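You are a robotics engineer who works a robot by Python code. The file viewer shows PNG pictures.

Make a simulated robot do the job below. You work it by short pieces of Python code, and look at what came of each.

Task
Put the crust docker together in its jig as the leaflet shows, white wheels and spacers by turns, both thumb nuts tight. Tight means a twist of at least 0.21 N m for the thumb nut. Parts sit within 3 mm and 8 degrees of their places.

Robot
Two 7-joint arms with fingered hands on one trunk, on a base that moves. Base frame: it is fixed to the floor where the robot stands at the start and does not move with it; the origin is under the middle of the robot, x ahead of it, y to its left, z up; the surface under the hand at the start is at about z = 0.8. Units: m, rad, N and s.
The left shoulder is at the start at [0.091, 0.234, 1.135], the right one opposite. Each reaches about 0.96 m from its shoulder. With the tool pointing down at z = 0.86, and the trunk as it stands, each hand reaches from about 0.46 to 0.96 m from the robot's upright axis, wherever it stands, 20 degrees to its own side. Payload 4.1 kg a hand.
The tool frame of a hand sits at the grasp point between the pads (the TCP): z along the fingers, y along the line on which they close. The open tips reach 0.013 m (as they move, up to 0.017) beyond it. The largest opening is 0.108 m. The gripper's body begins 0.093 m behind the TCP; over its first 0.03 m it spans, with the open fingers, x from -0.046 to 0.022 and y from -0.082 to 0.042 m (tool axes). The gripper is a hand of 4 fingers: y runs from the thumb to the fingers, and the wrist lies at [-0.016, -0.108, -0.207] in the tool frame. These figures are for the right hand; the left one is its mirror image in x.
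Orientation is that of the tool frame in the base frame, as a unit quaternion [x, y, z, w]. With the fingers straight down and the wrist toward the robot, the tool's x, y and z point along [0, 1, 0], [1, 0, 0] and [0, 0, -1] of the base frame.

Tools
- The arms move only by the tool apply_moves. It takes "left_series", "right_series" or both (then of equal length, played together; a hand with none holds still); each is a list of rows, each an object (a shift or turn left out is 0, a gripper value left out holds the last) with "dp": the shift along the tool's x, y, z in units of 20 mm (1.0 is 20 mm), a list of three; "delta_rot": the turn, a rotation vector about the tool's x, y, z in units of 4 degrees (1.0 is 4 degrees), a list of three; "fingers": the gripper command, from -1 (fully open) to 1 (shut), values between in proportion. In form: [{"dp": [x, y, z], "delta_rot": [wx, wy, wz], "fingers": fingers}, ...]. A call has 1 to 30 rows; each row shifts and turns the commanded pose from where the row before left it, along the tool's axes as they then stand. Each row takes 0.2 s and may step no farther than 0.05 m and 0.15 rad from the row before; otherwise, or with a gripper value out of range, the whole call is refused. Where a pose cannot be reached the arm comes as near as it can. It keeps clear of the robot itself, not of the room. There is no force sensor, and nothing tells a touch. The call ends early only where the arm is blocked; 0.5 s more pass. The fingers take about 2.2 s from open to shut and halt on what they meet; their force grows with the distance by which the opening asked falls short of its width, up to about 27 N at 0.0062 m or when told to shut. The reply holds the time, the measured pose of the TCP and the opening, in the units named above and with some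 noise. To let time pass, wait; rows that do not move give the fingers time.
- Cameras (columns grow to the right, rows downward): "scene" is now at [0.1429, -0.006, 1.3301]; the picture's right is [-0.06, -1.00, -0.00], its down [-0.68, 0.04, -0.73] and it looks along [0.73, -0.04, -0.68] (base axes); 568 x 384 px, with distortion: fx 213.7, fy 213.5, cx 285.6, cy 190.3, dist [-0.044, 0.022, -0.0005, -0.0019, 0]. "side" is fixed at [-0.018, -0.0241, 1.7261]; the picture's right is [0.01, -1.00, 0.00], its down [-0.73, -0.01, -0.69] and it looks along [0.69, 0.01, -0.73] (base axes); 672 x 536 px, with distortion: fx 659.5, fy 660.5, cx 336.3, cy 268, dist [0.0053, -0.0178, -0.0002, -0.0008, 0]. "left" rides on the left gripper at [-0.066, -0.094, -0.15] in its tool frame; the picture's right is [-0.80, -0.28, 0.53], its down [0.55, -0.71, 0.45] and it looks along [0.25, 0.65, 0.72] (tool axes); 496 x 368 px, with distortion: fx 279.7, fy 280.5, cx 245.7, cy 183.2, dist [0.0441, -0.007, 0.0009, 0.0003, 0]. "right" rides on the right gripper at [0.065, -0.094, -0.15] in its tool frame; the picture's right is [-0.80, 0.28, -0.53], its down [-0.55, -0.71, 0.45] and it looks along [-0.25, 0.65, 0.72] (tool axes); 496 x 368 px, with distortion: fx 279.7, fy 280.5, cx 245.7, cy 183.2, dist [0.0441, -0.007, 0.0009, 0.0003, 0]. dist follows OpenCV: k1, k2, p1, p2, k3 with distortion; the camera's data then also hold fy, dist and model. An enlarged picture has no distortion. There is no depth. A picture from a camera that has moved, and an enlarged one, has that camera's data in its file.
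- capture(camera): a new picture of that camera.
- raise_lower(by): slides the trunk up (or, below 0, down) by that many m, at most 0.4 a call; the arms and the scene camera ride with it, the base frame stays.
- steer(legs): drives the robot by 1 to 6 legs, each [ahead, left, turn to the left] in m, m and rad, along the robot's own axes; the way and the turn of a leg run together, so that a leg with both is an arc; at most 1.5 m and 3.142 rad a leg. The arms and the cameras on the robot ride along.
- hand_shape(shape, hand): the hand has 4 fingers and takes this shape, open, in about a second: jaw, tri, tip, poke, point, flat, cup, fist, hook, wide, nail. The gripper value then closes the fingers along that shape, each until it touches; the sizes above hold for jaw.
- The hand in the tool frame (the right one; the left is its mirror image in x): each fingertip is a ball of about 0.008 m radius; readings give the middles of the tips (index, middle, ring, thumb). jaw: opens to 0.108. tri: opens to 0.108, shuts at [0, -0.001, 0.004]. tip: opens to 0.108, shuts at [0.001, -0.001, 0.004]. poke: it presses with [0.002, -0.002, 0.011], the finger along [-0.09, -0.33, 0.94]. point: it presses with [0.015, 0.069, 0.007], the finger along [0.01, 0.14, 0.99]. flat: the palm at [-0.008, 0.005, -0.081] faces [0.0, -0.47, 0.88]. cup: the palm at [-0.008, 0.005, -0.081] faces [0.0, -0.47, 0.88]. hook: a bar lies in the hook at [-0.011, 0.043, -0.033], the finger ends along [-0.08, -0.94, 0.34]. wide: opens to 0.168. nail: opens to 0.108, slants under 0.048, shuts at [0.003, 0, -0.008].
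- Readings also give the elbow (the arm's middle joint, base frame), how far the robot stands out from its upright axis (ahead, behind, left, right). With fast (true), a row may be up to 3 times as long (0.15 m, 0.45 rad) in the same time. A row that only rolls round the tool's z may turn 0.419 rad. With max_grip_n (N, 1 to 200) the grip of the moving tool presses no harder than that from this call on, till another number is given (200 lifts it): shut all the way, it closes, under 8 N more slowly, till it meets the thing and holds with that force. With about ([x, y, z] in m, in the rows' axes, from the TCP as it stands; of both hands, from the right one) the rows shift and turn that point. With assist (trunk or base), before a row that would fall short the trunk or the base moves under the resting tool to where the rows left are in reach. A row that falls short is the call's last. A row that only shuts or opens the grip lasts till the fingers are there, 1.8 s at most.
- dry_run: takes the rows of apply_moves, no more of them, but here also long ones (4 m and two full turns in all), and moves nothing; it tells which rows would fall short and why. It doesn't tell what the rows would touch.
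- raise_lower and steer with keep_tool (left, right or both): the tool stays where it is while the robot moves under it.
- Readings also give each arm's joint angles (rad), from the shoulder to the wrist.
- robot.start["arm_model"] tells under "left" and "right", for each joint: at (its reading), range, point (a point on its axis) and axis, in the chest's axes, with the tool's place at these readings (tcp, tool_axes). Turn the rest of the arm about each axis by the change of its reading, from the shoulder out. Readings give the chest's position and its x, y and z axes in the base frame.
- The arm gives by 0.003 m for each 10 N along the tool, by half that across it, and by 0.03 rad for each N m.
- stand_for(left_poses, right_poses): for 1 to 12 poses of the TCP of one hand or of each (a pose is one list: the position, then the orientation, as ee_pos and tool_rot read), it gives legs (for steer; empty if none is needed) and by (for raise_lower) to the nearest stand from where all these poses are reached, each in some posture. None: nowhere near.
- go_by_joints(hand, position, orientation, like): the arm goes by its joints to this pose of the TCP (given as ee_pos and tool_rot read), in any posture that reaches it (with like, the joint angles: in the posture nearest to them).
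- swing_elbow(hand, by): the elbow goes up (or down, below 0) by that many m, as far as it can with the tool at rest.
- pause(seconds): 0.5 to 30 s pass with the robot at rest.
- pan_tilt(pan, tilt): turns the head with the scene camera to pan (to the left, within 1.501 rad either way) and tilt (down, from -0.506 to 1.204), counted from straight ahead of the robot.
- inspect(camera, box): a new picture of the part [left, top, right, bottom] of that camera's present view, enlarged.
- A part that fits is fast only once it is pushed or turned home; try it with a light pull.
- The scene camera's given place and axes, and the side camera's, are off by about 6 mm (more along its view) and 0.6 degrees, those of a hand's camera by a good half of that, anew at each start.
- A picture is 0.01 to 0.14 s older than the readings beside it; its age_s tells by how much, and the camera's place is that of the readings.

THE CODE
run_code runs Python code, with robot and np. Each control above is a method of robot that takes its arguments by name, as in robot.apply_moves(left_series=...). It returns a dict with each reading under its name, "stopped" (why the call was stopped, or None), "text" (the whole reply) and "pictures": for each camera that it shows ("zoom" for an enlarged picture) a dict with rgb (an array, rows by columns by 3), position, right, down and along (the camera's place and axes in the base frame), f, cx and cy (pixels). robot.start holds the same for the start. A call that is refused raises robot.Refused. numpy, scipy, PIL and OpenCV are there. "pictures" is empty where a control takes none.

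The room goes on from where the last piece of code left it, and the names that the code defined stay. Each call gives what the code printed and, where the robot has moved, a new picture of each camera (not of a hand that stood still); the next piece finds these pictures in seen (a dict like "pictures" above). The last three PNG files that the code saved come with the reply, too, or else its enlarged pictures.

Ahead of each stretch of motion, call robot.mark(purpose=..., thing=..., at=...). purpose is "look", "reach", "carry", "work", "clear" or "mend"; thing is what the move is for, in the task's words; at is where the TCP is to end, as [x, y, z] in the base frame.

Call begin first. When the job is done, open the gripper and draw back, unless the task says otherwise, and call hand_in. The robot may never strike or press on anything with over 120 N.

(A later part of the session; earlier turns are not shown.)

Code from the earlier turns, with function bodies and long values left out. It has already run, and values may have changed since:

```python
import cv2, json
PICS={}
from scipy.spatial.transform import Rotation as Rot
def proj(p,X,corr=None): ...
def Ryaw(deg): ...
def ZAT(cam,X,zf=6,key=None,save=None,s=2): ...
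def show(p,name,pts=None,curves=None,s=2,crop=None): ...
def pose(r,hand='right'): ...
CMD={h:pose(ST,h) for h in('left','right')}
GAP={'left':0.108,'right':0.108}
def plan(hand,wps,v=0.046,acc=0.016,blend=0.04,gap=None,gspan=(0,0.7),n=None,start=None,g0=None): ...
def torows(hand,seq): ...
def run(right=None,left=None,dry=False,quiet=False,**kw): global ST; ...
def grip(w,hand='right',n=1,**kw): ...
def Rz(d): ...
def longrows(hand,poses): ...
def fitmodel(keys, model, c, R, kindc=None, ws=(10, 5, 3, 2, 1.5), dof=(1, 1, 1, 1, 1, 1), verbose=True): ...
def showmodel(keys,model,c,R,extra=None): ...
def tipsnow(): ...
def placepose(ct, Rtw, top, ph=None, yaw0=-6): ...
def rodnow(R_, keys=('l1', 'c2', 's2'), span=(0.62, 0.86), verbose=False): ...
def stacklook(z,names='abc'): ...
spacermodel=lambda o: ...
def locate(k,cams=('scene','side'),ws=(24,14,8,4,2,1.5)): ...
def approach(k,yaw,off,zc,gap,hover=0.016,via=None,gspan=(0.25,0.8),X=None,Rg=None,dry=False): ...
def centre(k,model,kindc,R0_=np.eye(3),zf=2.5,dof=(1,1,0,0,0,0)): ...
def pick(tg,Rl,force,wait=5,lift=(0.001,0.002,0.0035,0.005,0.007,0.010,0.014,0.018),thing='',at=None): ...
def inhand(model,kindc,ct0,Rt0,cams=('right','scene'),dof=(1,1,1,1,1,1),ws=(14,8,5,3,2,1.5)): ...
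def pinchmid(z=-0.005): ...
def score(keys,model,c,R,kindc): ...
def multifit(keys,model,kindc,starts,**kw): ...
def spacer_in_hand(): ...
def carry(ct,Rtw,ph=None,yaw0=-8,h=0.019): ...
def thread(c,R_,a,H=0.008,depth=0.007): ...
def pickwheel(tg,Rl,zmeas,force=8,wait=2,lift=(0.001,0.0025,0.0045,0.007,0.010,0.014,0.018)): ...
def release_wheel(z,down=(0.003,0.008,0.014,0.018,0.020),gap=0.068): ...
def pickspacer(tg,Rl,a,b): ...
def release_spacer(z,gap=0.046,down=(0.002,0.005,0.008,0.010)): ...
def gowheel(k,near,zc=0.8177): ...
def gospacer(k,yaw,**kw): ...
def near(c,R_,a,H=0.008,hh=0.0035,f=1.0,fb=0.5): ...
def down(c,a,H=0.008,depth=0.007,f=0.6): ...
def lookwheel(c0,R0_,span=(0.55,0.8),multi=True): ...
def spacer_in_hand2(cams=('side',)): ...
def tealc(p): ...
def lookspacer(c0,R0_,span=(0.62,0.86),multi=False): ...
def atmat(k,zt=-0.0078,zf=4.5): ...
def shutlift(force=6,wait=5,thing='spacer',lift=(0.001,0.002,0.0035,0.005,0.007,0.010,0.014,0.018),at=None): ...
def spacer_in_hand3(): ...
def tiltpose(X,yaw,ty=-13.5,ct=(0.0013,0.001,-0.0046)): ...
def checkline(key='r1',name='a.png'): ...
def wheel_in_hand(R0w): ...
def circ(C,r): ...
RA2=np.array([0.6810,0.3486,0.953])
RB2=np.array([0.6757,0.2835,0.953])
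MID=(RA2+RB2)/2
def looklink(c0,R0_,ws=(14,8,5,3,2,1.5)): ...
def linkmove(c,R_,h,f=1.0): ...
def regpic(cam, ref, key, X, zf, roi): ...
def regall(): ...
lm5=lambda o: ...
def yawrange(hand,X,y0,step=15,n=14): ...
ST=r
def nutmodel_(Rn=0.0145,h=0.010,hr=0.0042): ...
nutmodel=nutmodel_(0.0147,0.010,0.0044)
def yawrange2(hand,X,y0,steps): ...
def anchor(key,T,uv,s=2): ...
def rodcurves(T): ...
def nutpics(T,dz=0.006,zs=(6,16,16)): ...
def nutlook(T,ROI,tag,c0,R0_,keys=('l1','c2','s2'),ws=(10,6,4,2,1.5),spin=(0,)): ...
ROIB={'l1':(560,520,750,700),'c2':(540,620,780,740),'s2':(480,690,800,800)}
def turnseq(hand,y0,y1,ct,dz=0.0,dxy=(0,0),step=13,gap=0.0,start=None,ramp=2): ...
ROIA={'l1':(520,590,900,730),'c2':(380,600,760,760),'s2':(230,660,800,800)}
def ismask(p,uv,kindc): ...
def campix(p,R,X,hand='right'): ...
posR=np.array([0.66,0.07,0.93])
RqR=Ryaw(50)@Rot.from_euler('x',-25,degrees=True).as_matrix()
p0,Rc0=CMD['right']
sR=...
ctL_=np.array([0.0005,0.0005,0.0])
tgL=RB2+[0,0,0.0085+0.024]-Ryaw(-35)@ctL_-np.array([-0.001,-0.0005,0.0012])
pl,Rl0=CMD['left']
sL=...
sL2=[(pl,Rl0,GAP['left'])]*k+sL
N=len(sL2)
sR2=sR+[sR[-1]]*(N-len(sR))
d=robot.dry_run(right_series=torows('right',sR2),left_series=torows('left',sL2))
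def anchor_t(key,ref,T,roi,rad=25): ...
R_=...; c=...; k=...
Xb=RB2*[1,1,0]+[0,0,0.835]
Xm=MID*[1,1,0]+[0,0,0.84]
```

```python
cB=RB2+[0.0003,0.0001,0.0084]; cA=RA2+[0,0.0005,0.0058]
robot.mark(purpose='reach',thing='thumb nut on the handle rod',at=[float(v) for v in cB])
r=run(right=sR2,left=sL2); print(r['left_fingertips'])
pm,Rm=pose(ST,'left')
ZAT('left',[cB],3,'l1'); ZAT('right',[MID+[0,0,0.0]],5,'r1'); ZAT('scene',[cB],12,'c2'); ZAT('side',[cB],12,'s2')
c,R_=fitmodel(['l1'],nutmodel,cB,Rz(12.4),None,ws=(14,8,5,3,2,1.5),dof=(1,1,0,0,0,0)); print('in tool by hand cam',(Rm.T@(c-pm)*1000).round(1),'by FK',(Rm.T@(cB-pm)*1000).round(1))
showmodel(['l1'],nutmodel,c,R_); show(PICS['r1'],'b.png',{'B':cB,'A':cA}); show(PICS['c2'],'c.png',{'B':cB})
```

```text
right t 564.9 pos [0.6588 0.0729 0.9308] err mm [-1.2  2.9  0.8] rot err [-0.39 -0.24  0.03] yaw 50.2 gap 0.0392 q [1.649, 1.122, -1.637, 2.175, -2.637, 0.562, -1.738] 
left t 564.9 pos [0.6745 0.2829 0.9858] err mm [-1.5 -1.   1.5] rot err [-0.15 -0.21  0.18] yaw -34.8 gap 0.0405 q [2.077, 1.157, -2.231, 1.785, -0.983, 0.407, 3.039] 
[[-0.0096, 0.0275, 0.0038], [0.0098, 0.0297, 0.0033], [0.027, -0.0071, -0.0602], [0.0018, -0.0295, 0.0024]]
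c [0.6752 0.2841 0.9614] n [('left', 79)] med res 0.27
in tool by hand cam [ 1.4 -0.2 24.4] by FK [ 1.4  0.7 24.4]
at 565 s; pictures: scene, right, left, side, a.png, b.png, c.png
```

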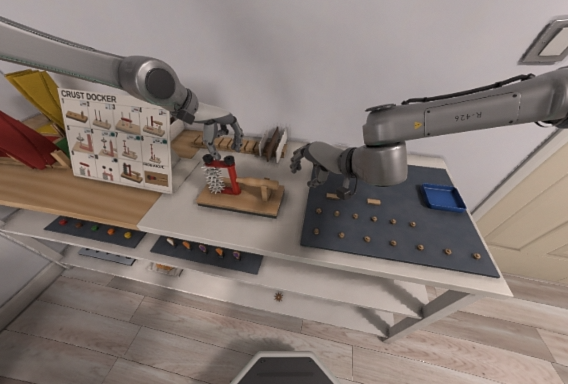

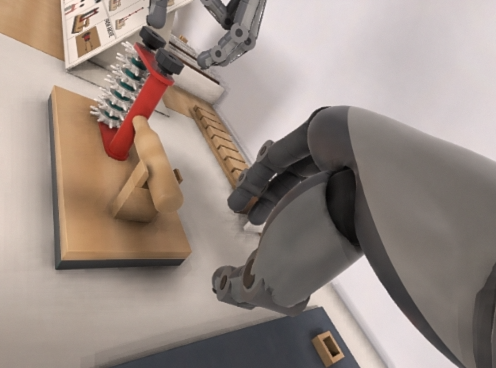

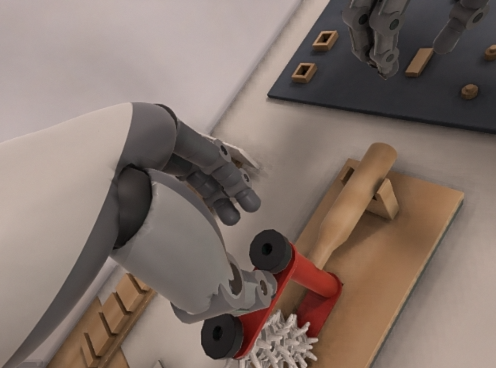

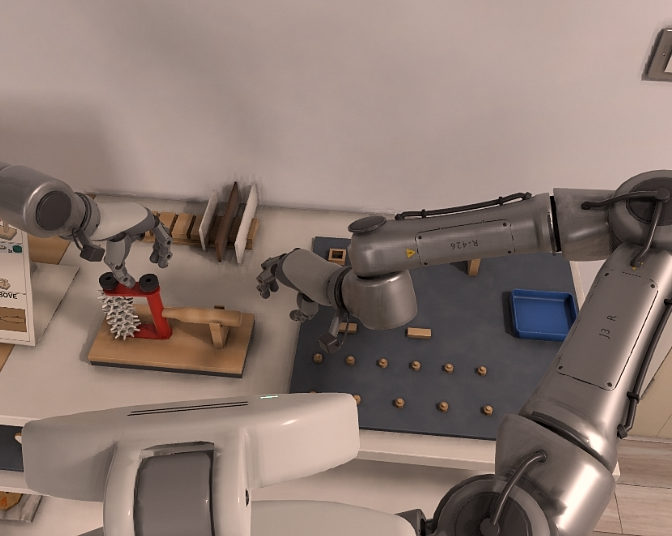

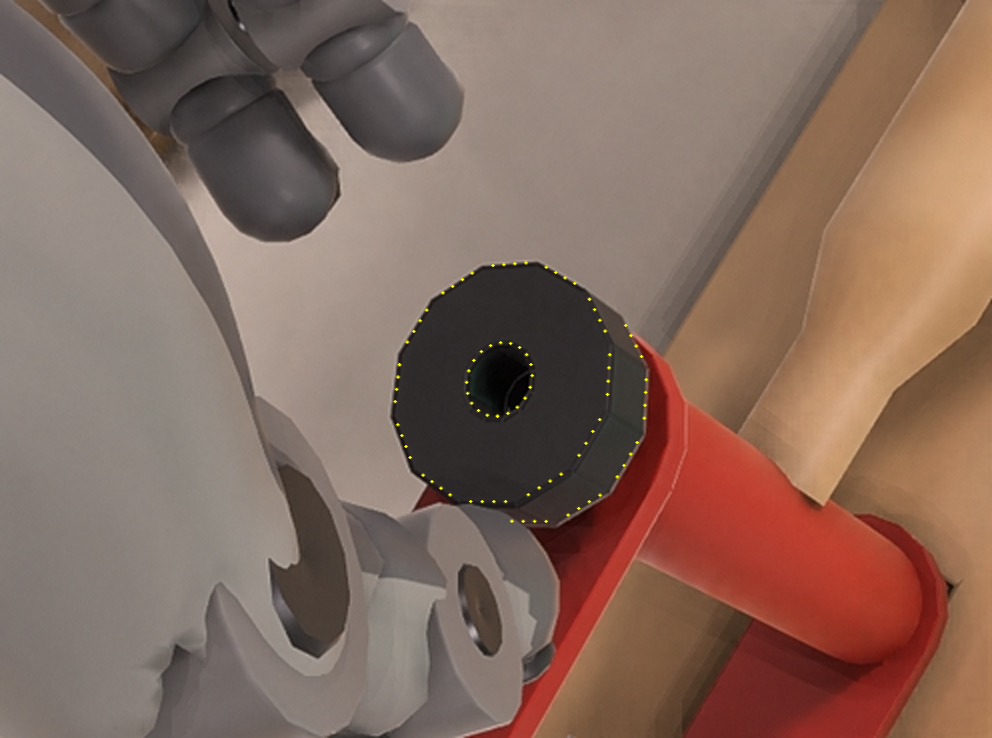

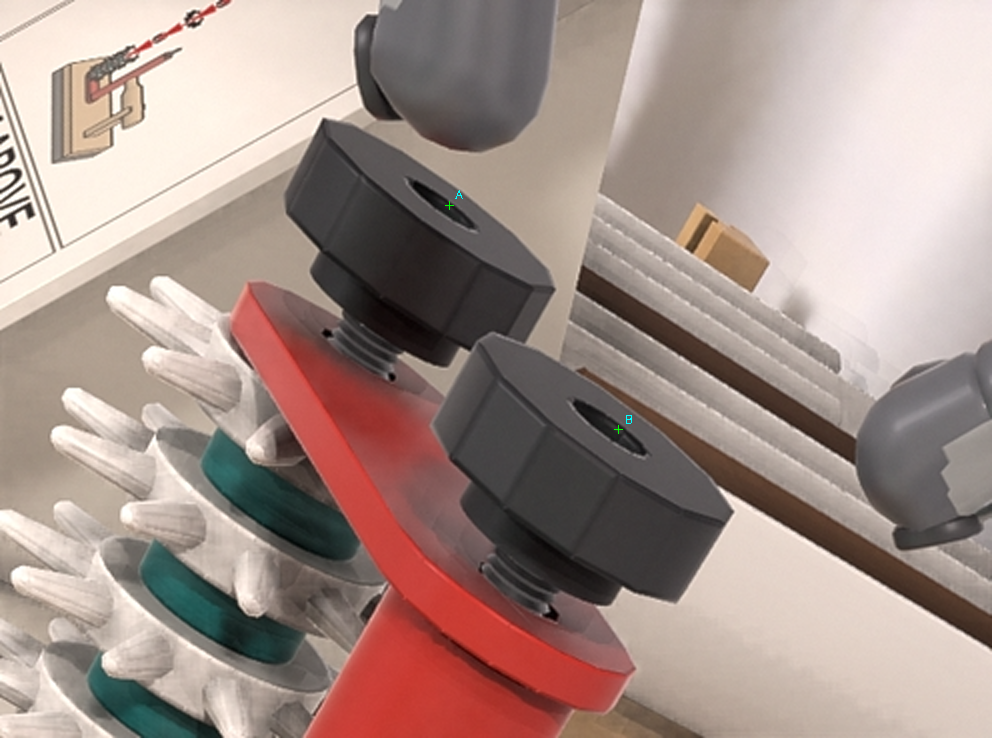

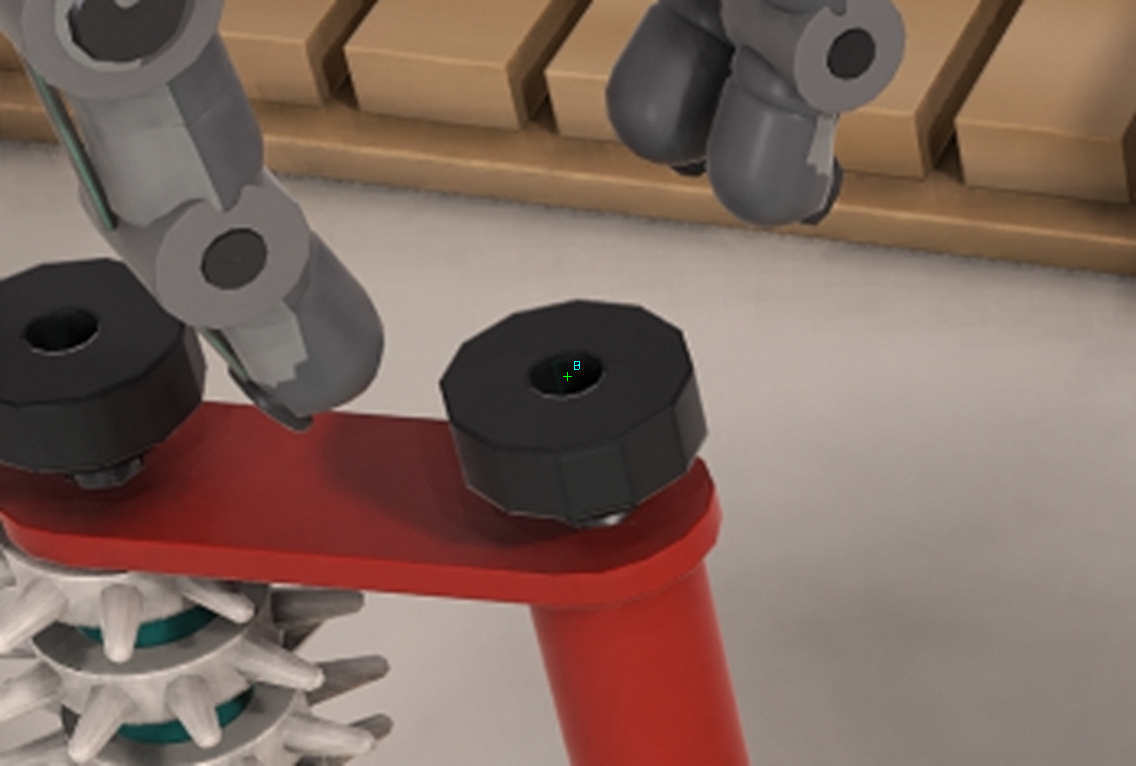

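```python
PICS['r1B0']=PICS['r1']
a=np.array([0.0014,0.0002,0.0244]); ctL_=np.array([0.0005,0.0003,0.0005])
p0,Rc0=CMD['left']; A=p0+Rc0@a; Rn=Ryaw(-42); q=A-Rn@ctL_
s1=plan('left',[(q+[0,0,0.012],Rn,0.004),(q,Rn)],v=0.008,acc=0.004,gap=0.038)
s2=turnseq('left',-42,-207,ctL_,dz=-0.0012,start=(q,Rn),step=15)
s3=turnseq('left',-207,-380,ctL_,dz=-0.0006,start=s2[-1][:2],step=15)
d=robot.dry_run(left_series=longrows('left',[(q,Rn)]+[s[:2] for s in s2+s3])); print(d['text'][:300])
r=run(left=s1); print(r['left_fingertips'])
r=grip(0.0,'left',n=1,max_grip_n=10)
def gaplook(c0,names='abc'):
    ZAT('right',[MID+[0,0,0.0]],5,'r1'); ZAT('left',[c0],3,'l1'); ZAT('scene',[c0],12,'c2'); ZAT('side',[c0],12,'s2')
    show(PICS['r1'],'a.png',{'B':cB,'A':cA}); show(PICS['l1'],'b.png',{'c':c0}); show(PICS['c2'],'c.png',{'c':c0})
gaplook(cB)
```

```text
every row is in reach
left fingertips at the last pose, as now bent (base frame): [[0.699, 0.266, 0.956], [0.706, 0.283, 0.956], [0.678, 0.312, 1.02], [0.649, 0.296, 0.957]]
left t 567.0 pos [0.6758 0.285  0.9602] err mm [-0.6  0.3 -0.2] rot err [ 0.09 -0.21 -0.2 ] yaw -42.2 gap 0.0382 q [1.937, 1.171, -2.121, 1.756, -0.93, 0.435, 2.819] 
[[-0.0089, 0.0268, 0.0037], [0.0098, 0.0264, 0.0042], [0.027, -0.0071, -0.0602], [0.0019, -0.0268, 0.0031]]
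left t 568.3 pos [0.6759 0.285  0.9604] err mm [-0.5  0.3  0. ] rot err [ 0.09 -0.21 -0.2 ] yaw -42.2 gap 0.0213 q [1.937, 1.173, -2.121, 1.756, -0.93, 0.435, 2.819] 
[[-0.0107, 0.0184, 0.005], [0.0094, 0.016, 0.0042], [0.027, -0.0069, -0.0625], [0.0015, -0.0209, 0.0032]]
at 568 s; pictures: scene, left, side, a.png, b.png, c.png
```

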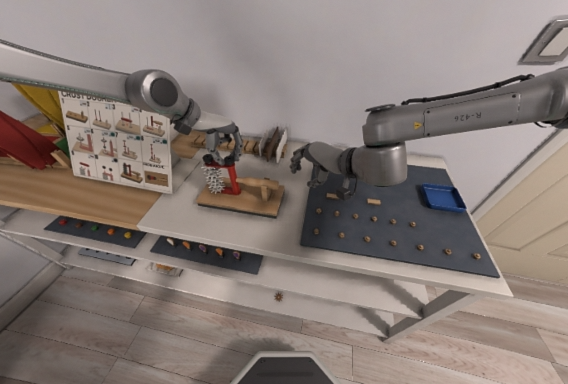

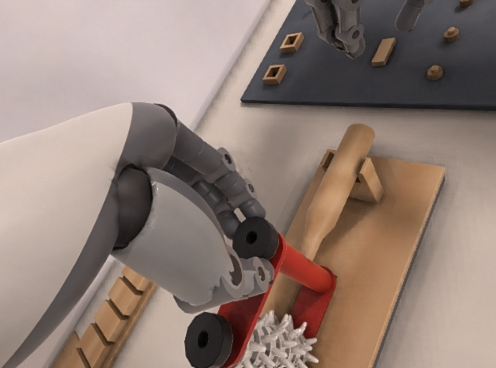

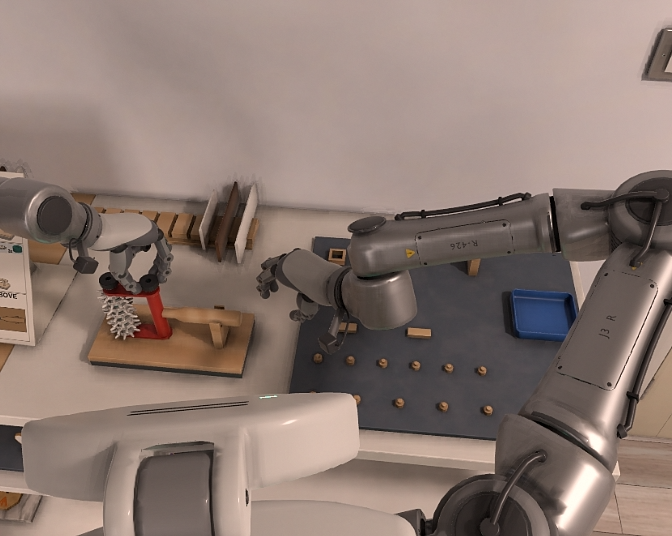

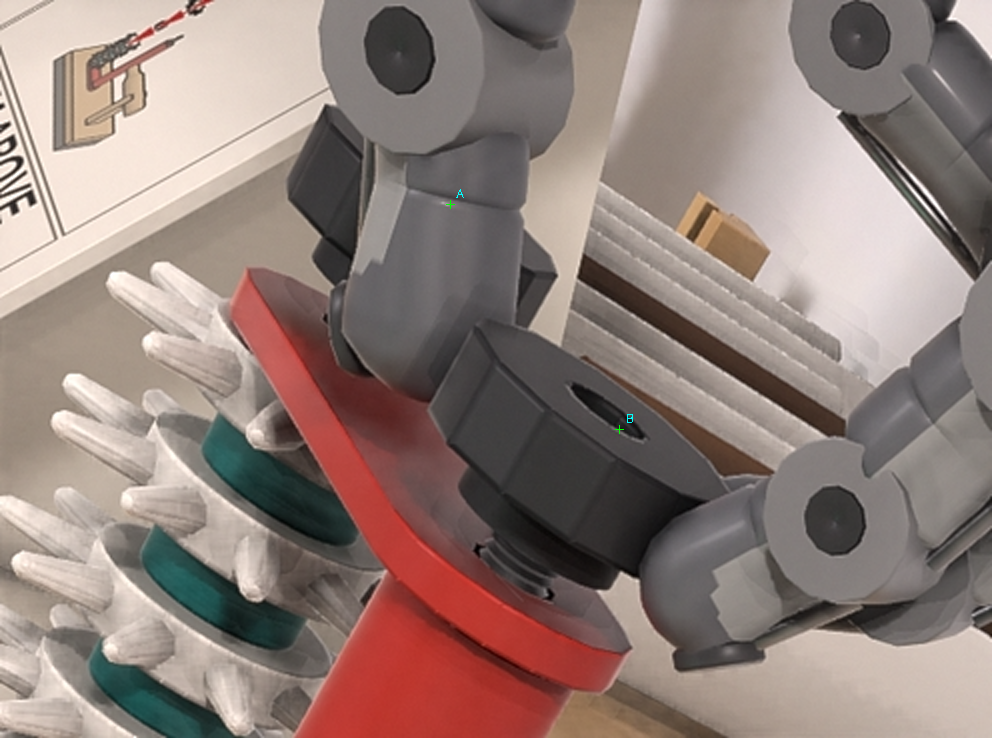

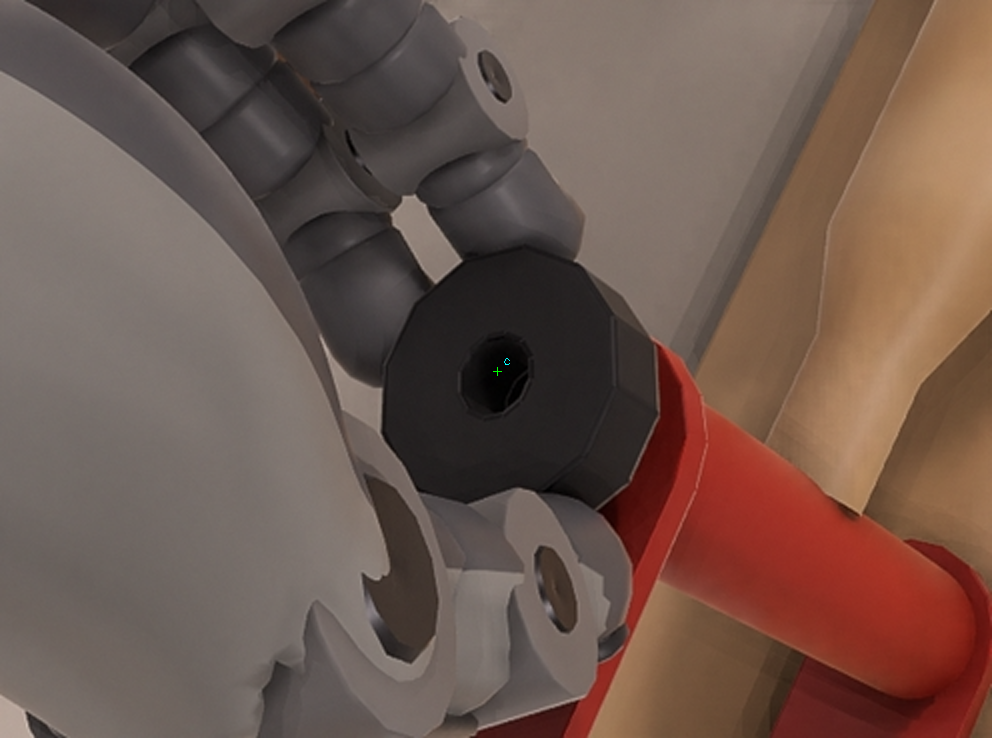

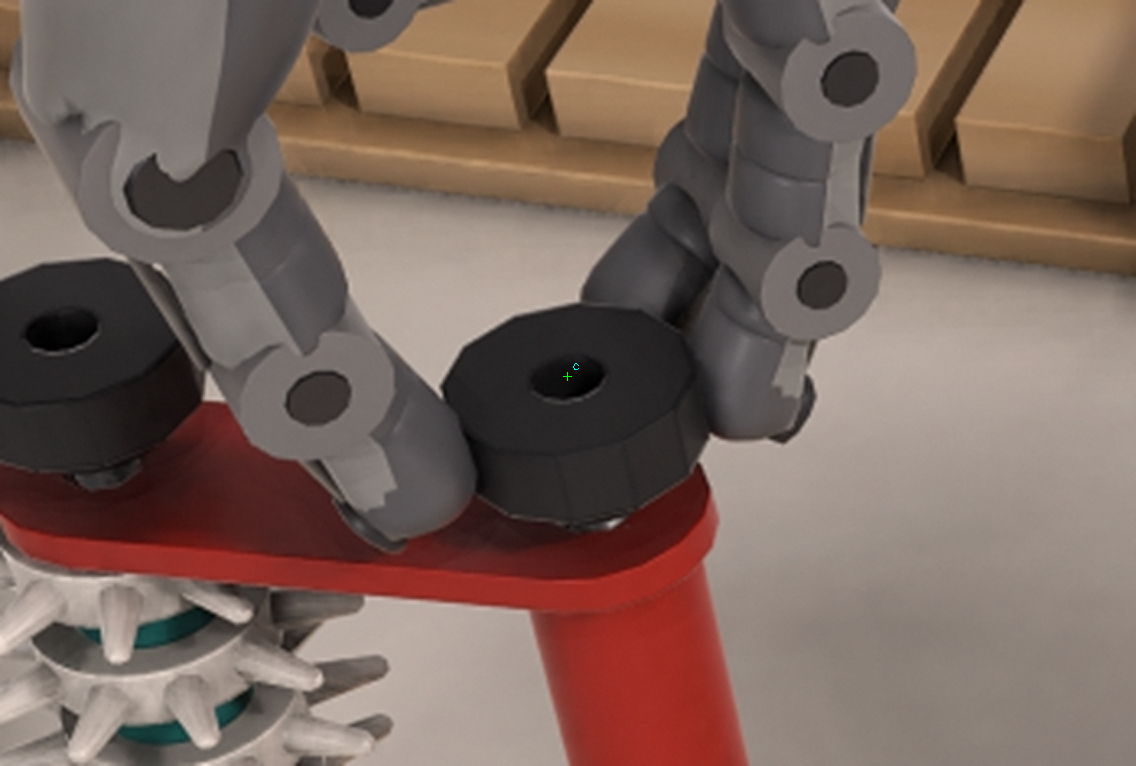

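```python
robot.mark(purpose='work',thing='thumb nut on the handle rod',at=[float(cB[0]),float(cB[1]),0.958])
ctL_=np.array([-0.0008,0.0006,0.0])
s2=turnseq('left',-42,-212,ctL_,dz=-0.0008,step=15); print(len(s2))
r=run(left=s2); print(r['left_fingertips'])
gaplook(cB)
```

```text
14
left t 571.7 pos [0.6753 0.2816 0.9609] err mm [-1.1 -1.1  1.3] rot err [-0.21  0.14 -0.  ] yaw 148.0 gap 0.021 q [1.848, 0.621, -1.967, 1.077, -0.979, 1.899, -0.056] 
[[-0.0091, 0.0184, 0.0055], [0.0085, 0.0143, 0.0036], [0.0268, -0.0051, -0.071], [0.0015, -0.0209, 0.0032]]
at 572 s; pictures: scene, left, side, a.png, b.png, c.png
```

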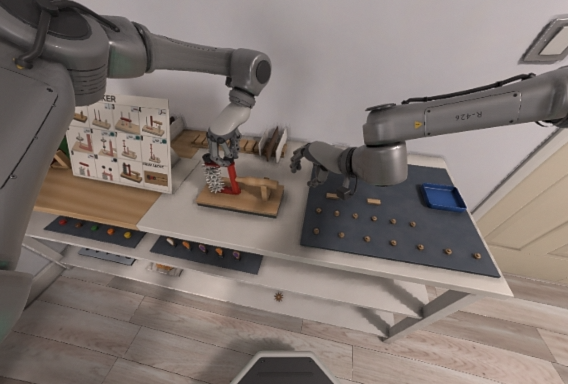

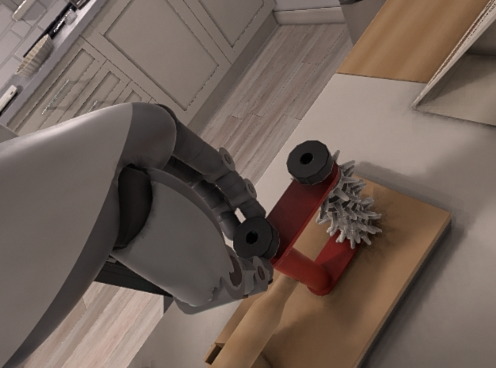

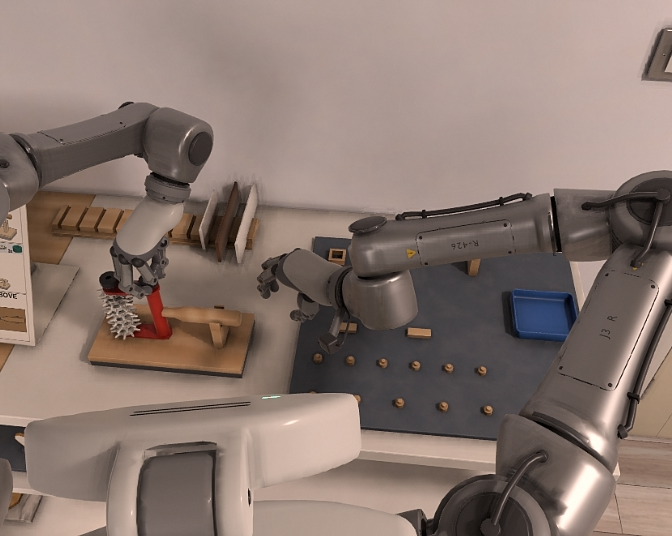

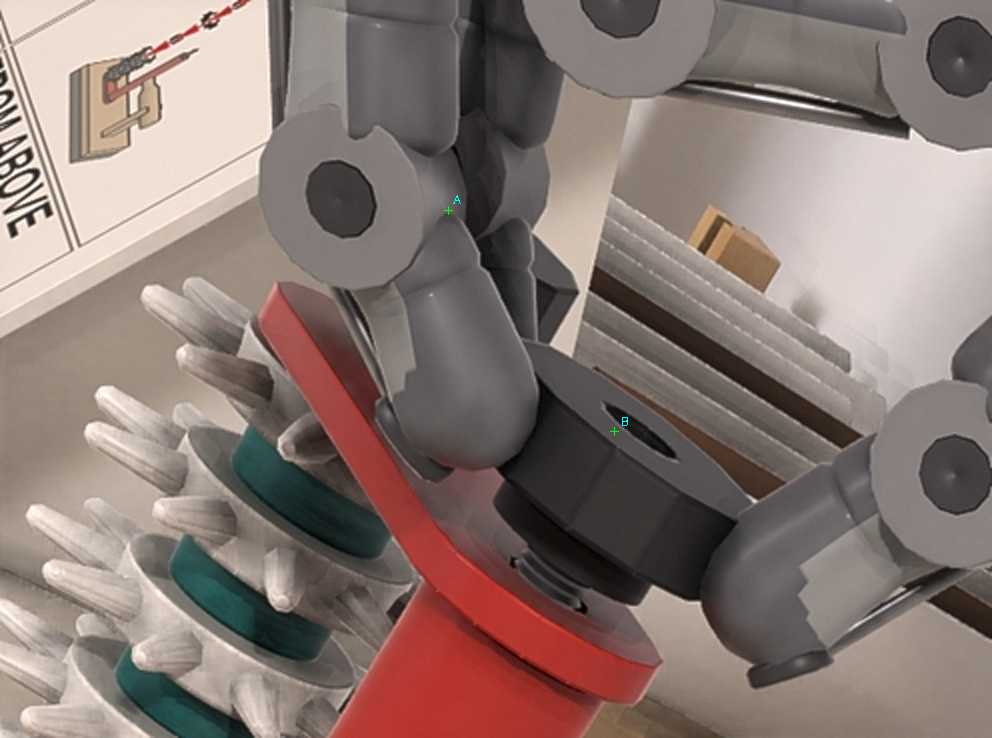

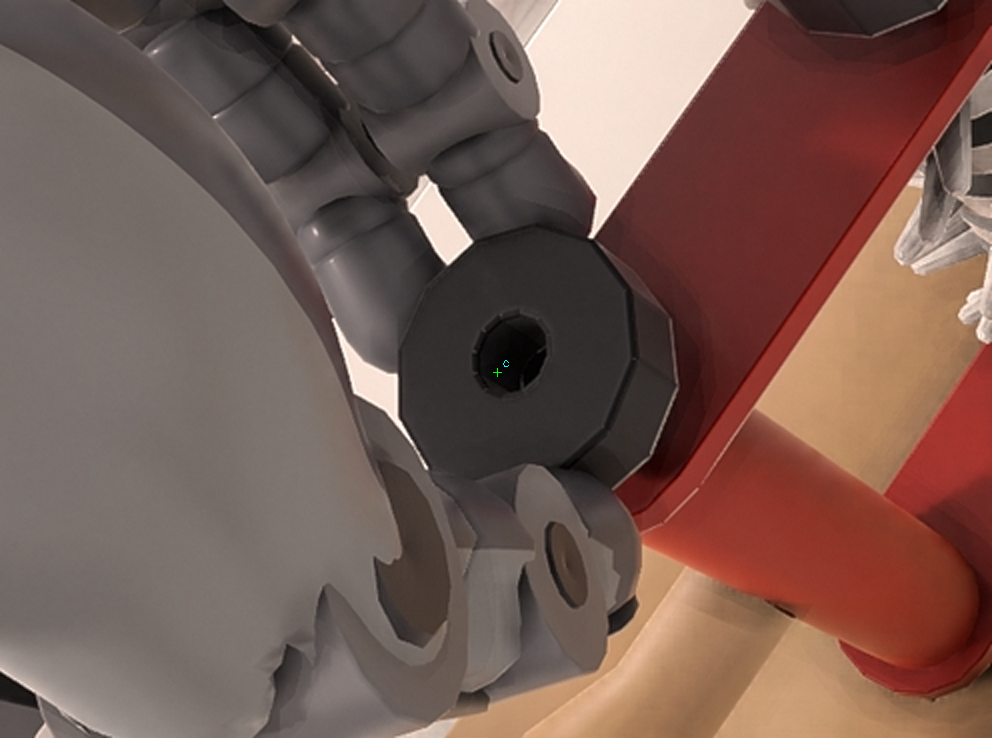

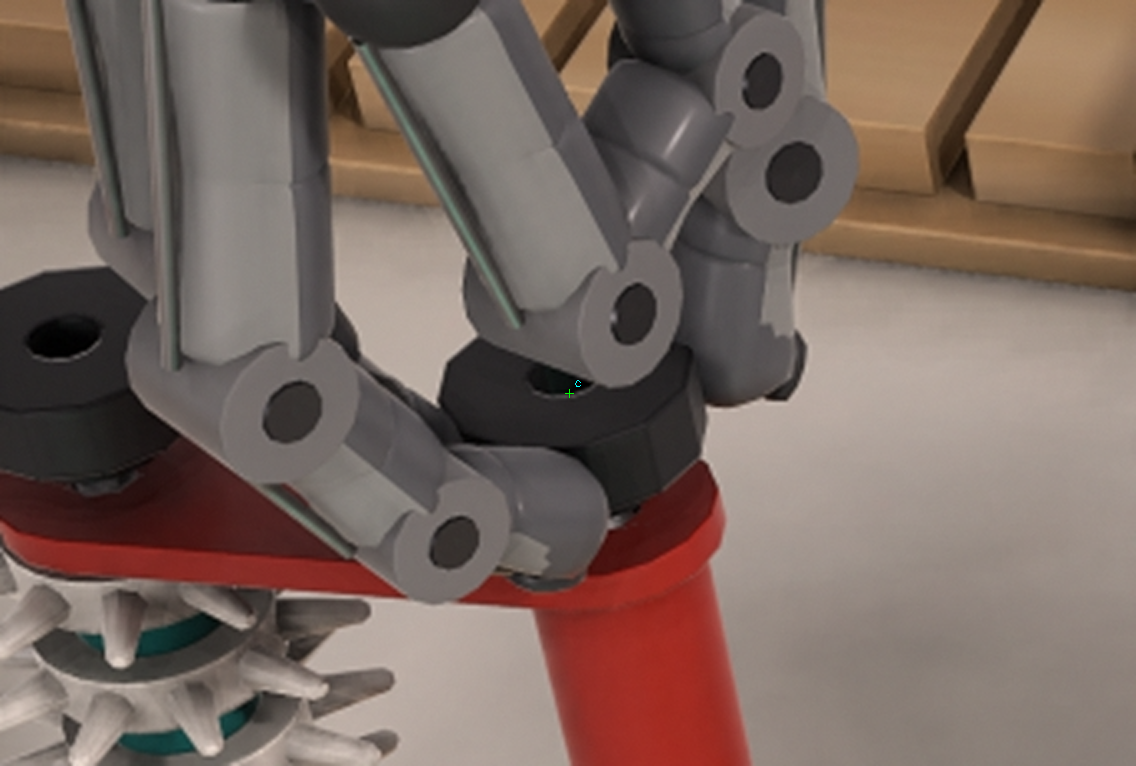

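```python
s3=turnseq('left',-212,-386,ctL_,dz=-0.0007,step=15)
d=robot.dry_run(left_series=torows('left',s3)); print(d['text'][:200])
if 'every row' in d['text']:
    r=run(left=s3); print(r['left_fingertips'])
    gaplook(cB)
```

```text
every row is in reach
left fingertips at the last pose, as now bent (base frame): [[0.687, 0.269, 0.955], [0.693, 0.286, 0.956], [0.683, 0.311, 1.03], [0.657, 0.295, 0.956]]
left t 575.0 pos [0.6759 0.2859 0.9605] err mm [-0.2  1.2  1.6] rot err [-0.07 -0.32 -0.15] yaw -26.1 gap 0.0186 q [1.831, 1.196, -1.847, 1.805, -1.508, 0.618, -2.705] 
[[-0.0098, 0.0174, 0.0048], [0.0106, 0.0149, 0.0039], [0.0268, -0.0051, -0.071], [0.001, -0.0198, 0.0031]]
at 575 s; pictures: scene, left, side, a.png, b.png, c.png
```

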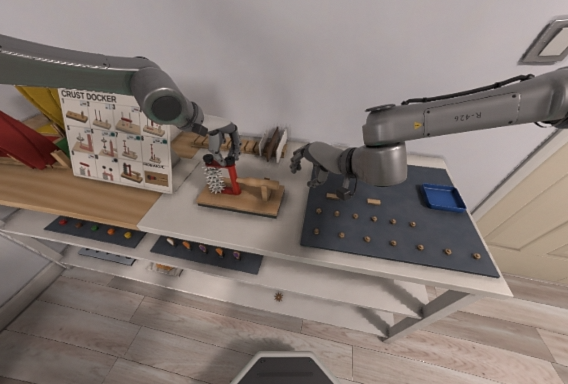

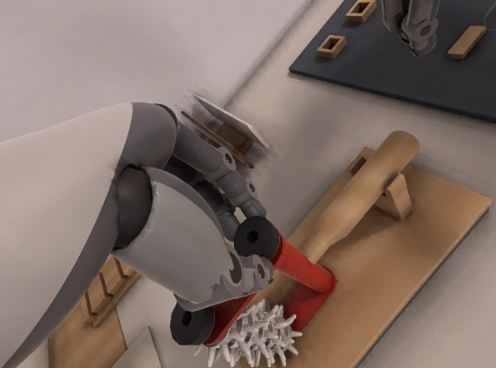

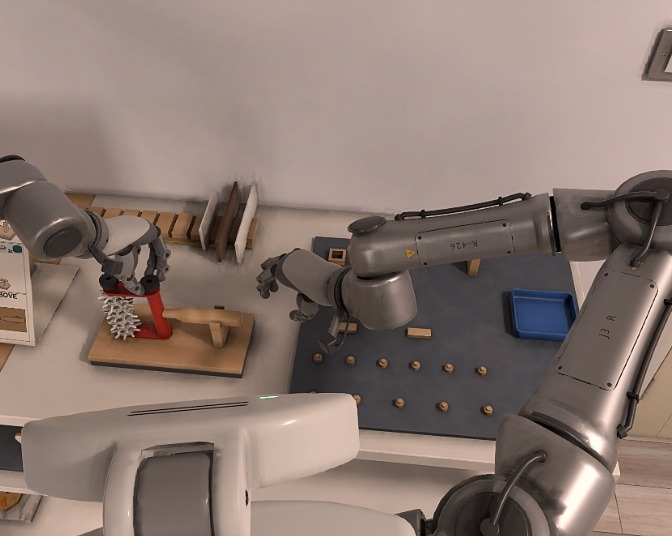

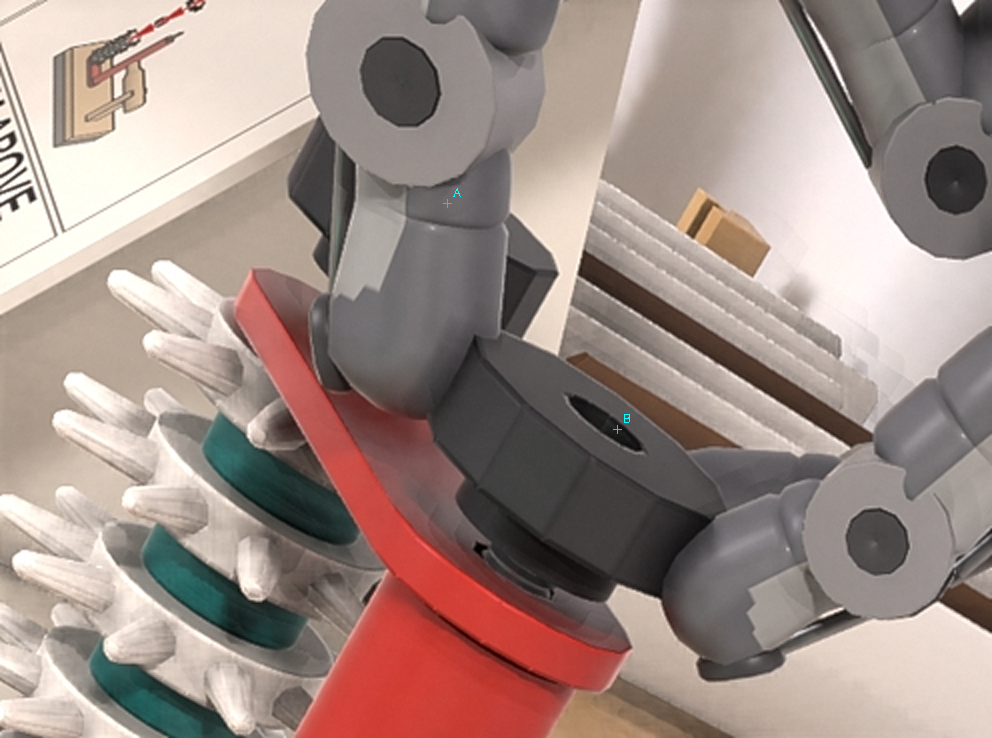

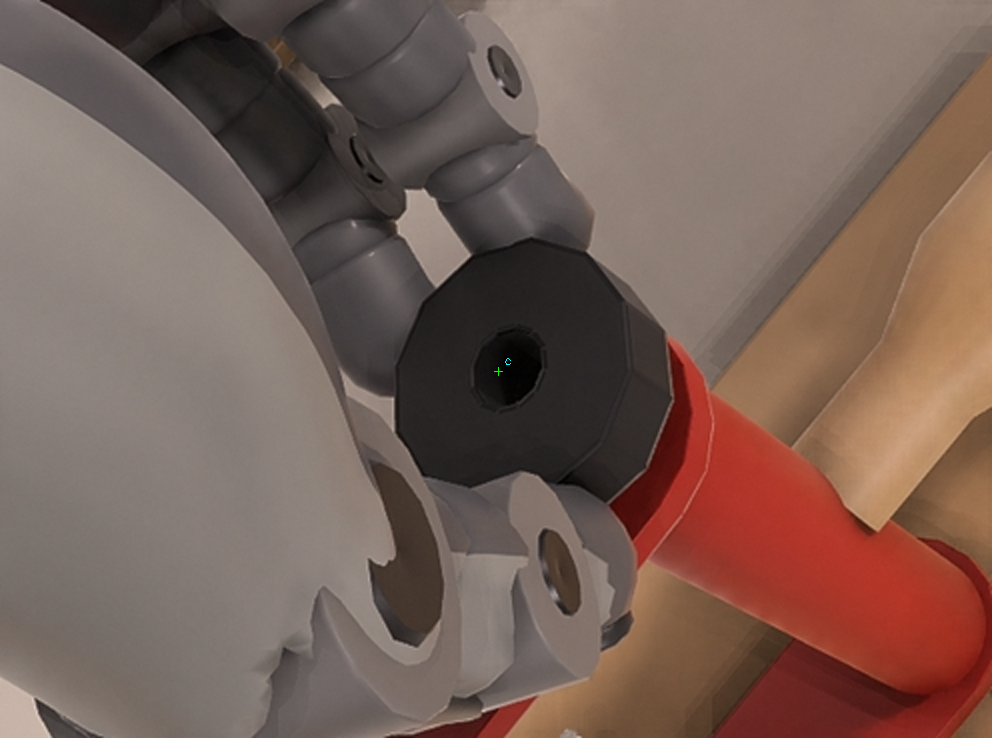

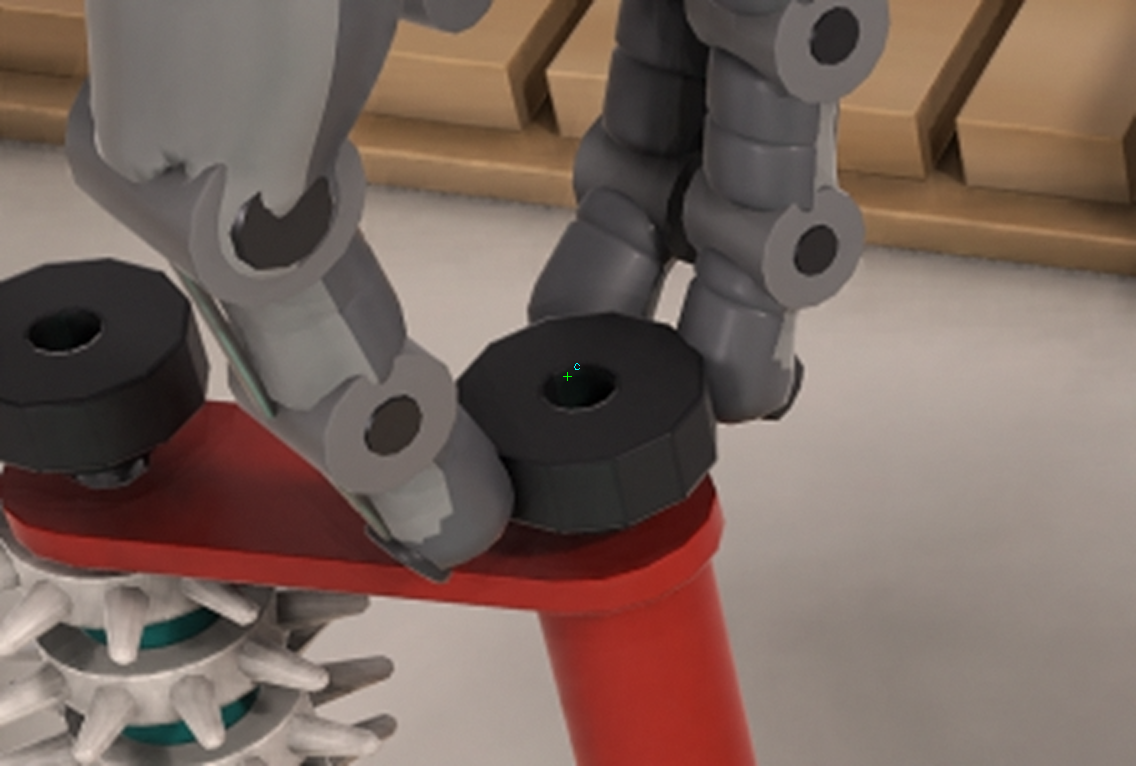

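```python
p0,Rc0=CMD['left']; AX=p0+Rc0@ctL_+Ryaw(-42)@np.array([-0.0007,-0.0001,0]); ctL_=np.array([-0.0003,0.0003,0.0]); print(AX)
def ease(tot,step,ramp=2):
    n=int(np.ceil(abs(tot)/step+ramp)); w=np.minimum(np.minimum(np.arange(n)+1,n-np.arange(n))/(ramp+1),1); return np.cumsum(w)/w.sum()
def rewind(y0,y1,A,ct,gap=0.040,up=0.005,step=21,A0=None):
    p0,Rc0=CMD['left']; off=p0-(A-Ryaw(y0)@ct); u=ease(y1-y0,step); n=len(u)
    rows=[(p0,Rc0,gap)]
    for k,f in enumerate(u):
        R=Ryaw(y0+(y1-y0)*f); h=up*min(1,(k+1)/3,(n-1-k)/3); rows.append((A-R@ct+off*max(0,1-(k+1)/4)+[0,0,h],R,gap))
    return rows
def stroke(y0,y1,A,ct,dz,step=16):
    R=Ryaw(y0); rows=[(A-R@ct,R,0.0)]
    for f in ease(y1-y0,step):
        R=Ryaw(y0+(y1-y0)*f); rows.append((A-R@ct+[0,0,dz*f],R,0.0))
    return rows
sa=rewind(-386,-40,AX,ctL_); sb=stroke(-40,-392,AX,ctL_,-0.0012); print(len(sa),len(sb))
d=robot.dry_run(left_series=longrows('left',[s[:2] for s in sa[1::2]+[sa[-1]]+sb[1::2]+[sb[-1]]])); print(d['text'][:300])
```

```text
[0.6758 0.2833 0.9589]
20 25
every row is in reach
left fingertips at the last pose, as now bent (base frame): [[0.685, 0.266, 0.953], [0.693, 0.284, 0.954], [0.685, 0.309, 1.029], [0.658, 0.295, 0.955]]
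at 575 s; pictures: scene, side
```

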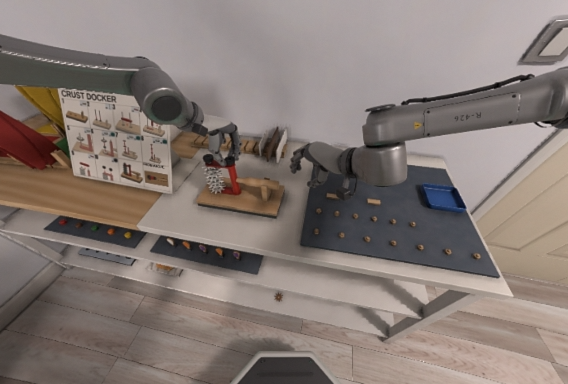

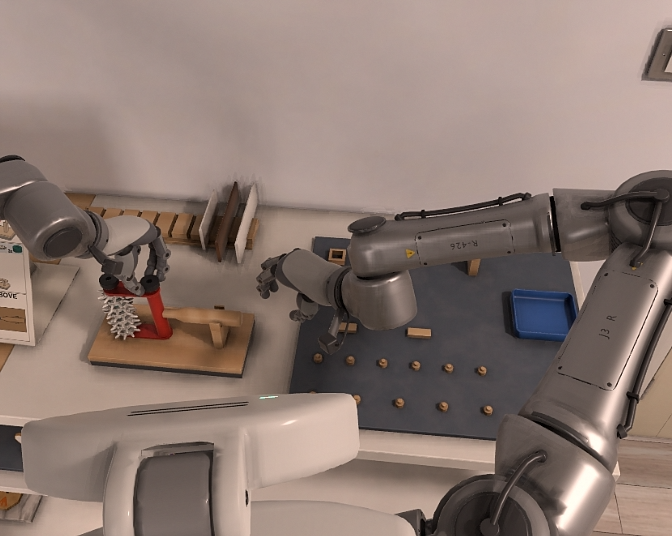

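```python
r=run(left=sa); print(r['left_fingertips'])
gaplook(cB-[0,0,0.0013]); pm,Rm=pose(ST,'left')
c,R_=multifit(['l1'],nutmodel,None,[(cB-[0,0,0.0013],Rz(a)) for a in(0,10,20)],ws=(14,8,5,3,2,1.5),dof=(1,1,0,0,0,1)); print('in tool by hand cam',(Rm.T@(c-pm)*1000).round(1),'phase %.1f'%(np.degrees(np.arctan2(R_[1,0],R_[0,0]))%30))
```

```text
left t 580.4 pos [0.6746 0.2834 0.9593] err mm [-1.1 -0.3  0.4] rot err [-0.4   0.32  0.05] yaw -39.9 gap 0.0385 q [2.128, 1.084, -2.457, 1.836, -0.466, 0.236, 2.478] 
[[-0.0088, 0.0268, 0.0043], [0.0092, 0.0271, 0.0041], [0.0273, -0.0077, -0.0603], [0.0023, -0.0278, 0.0029]]
score 40.2
in tool by hand cam [ 1.1  2.  -0.8] phase 5.1
at 580 s; pictures: scene, left, side, a.png, b.png, c.png
```

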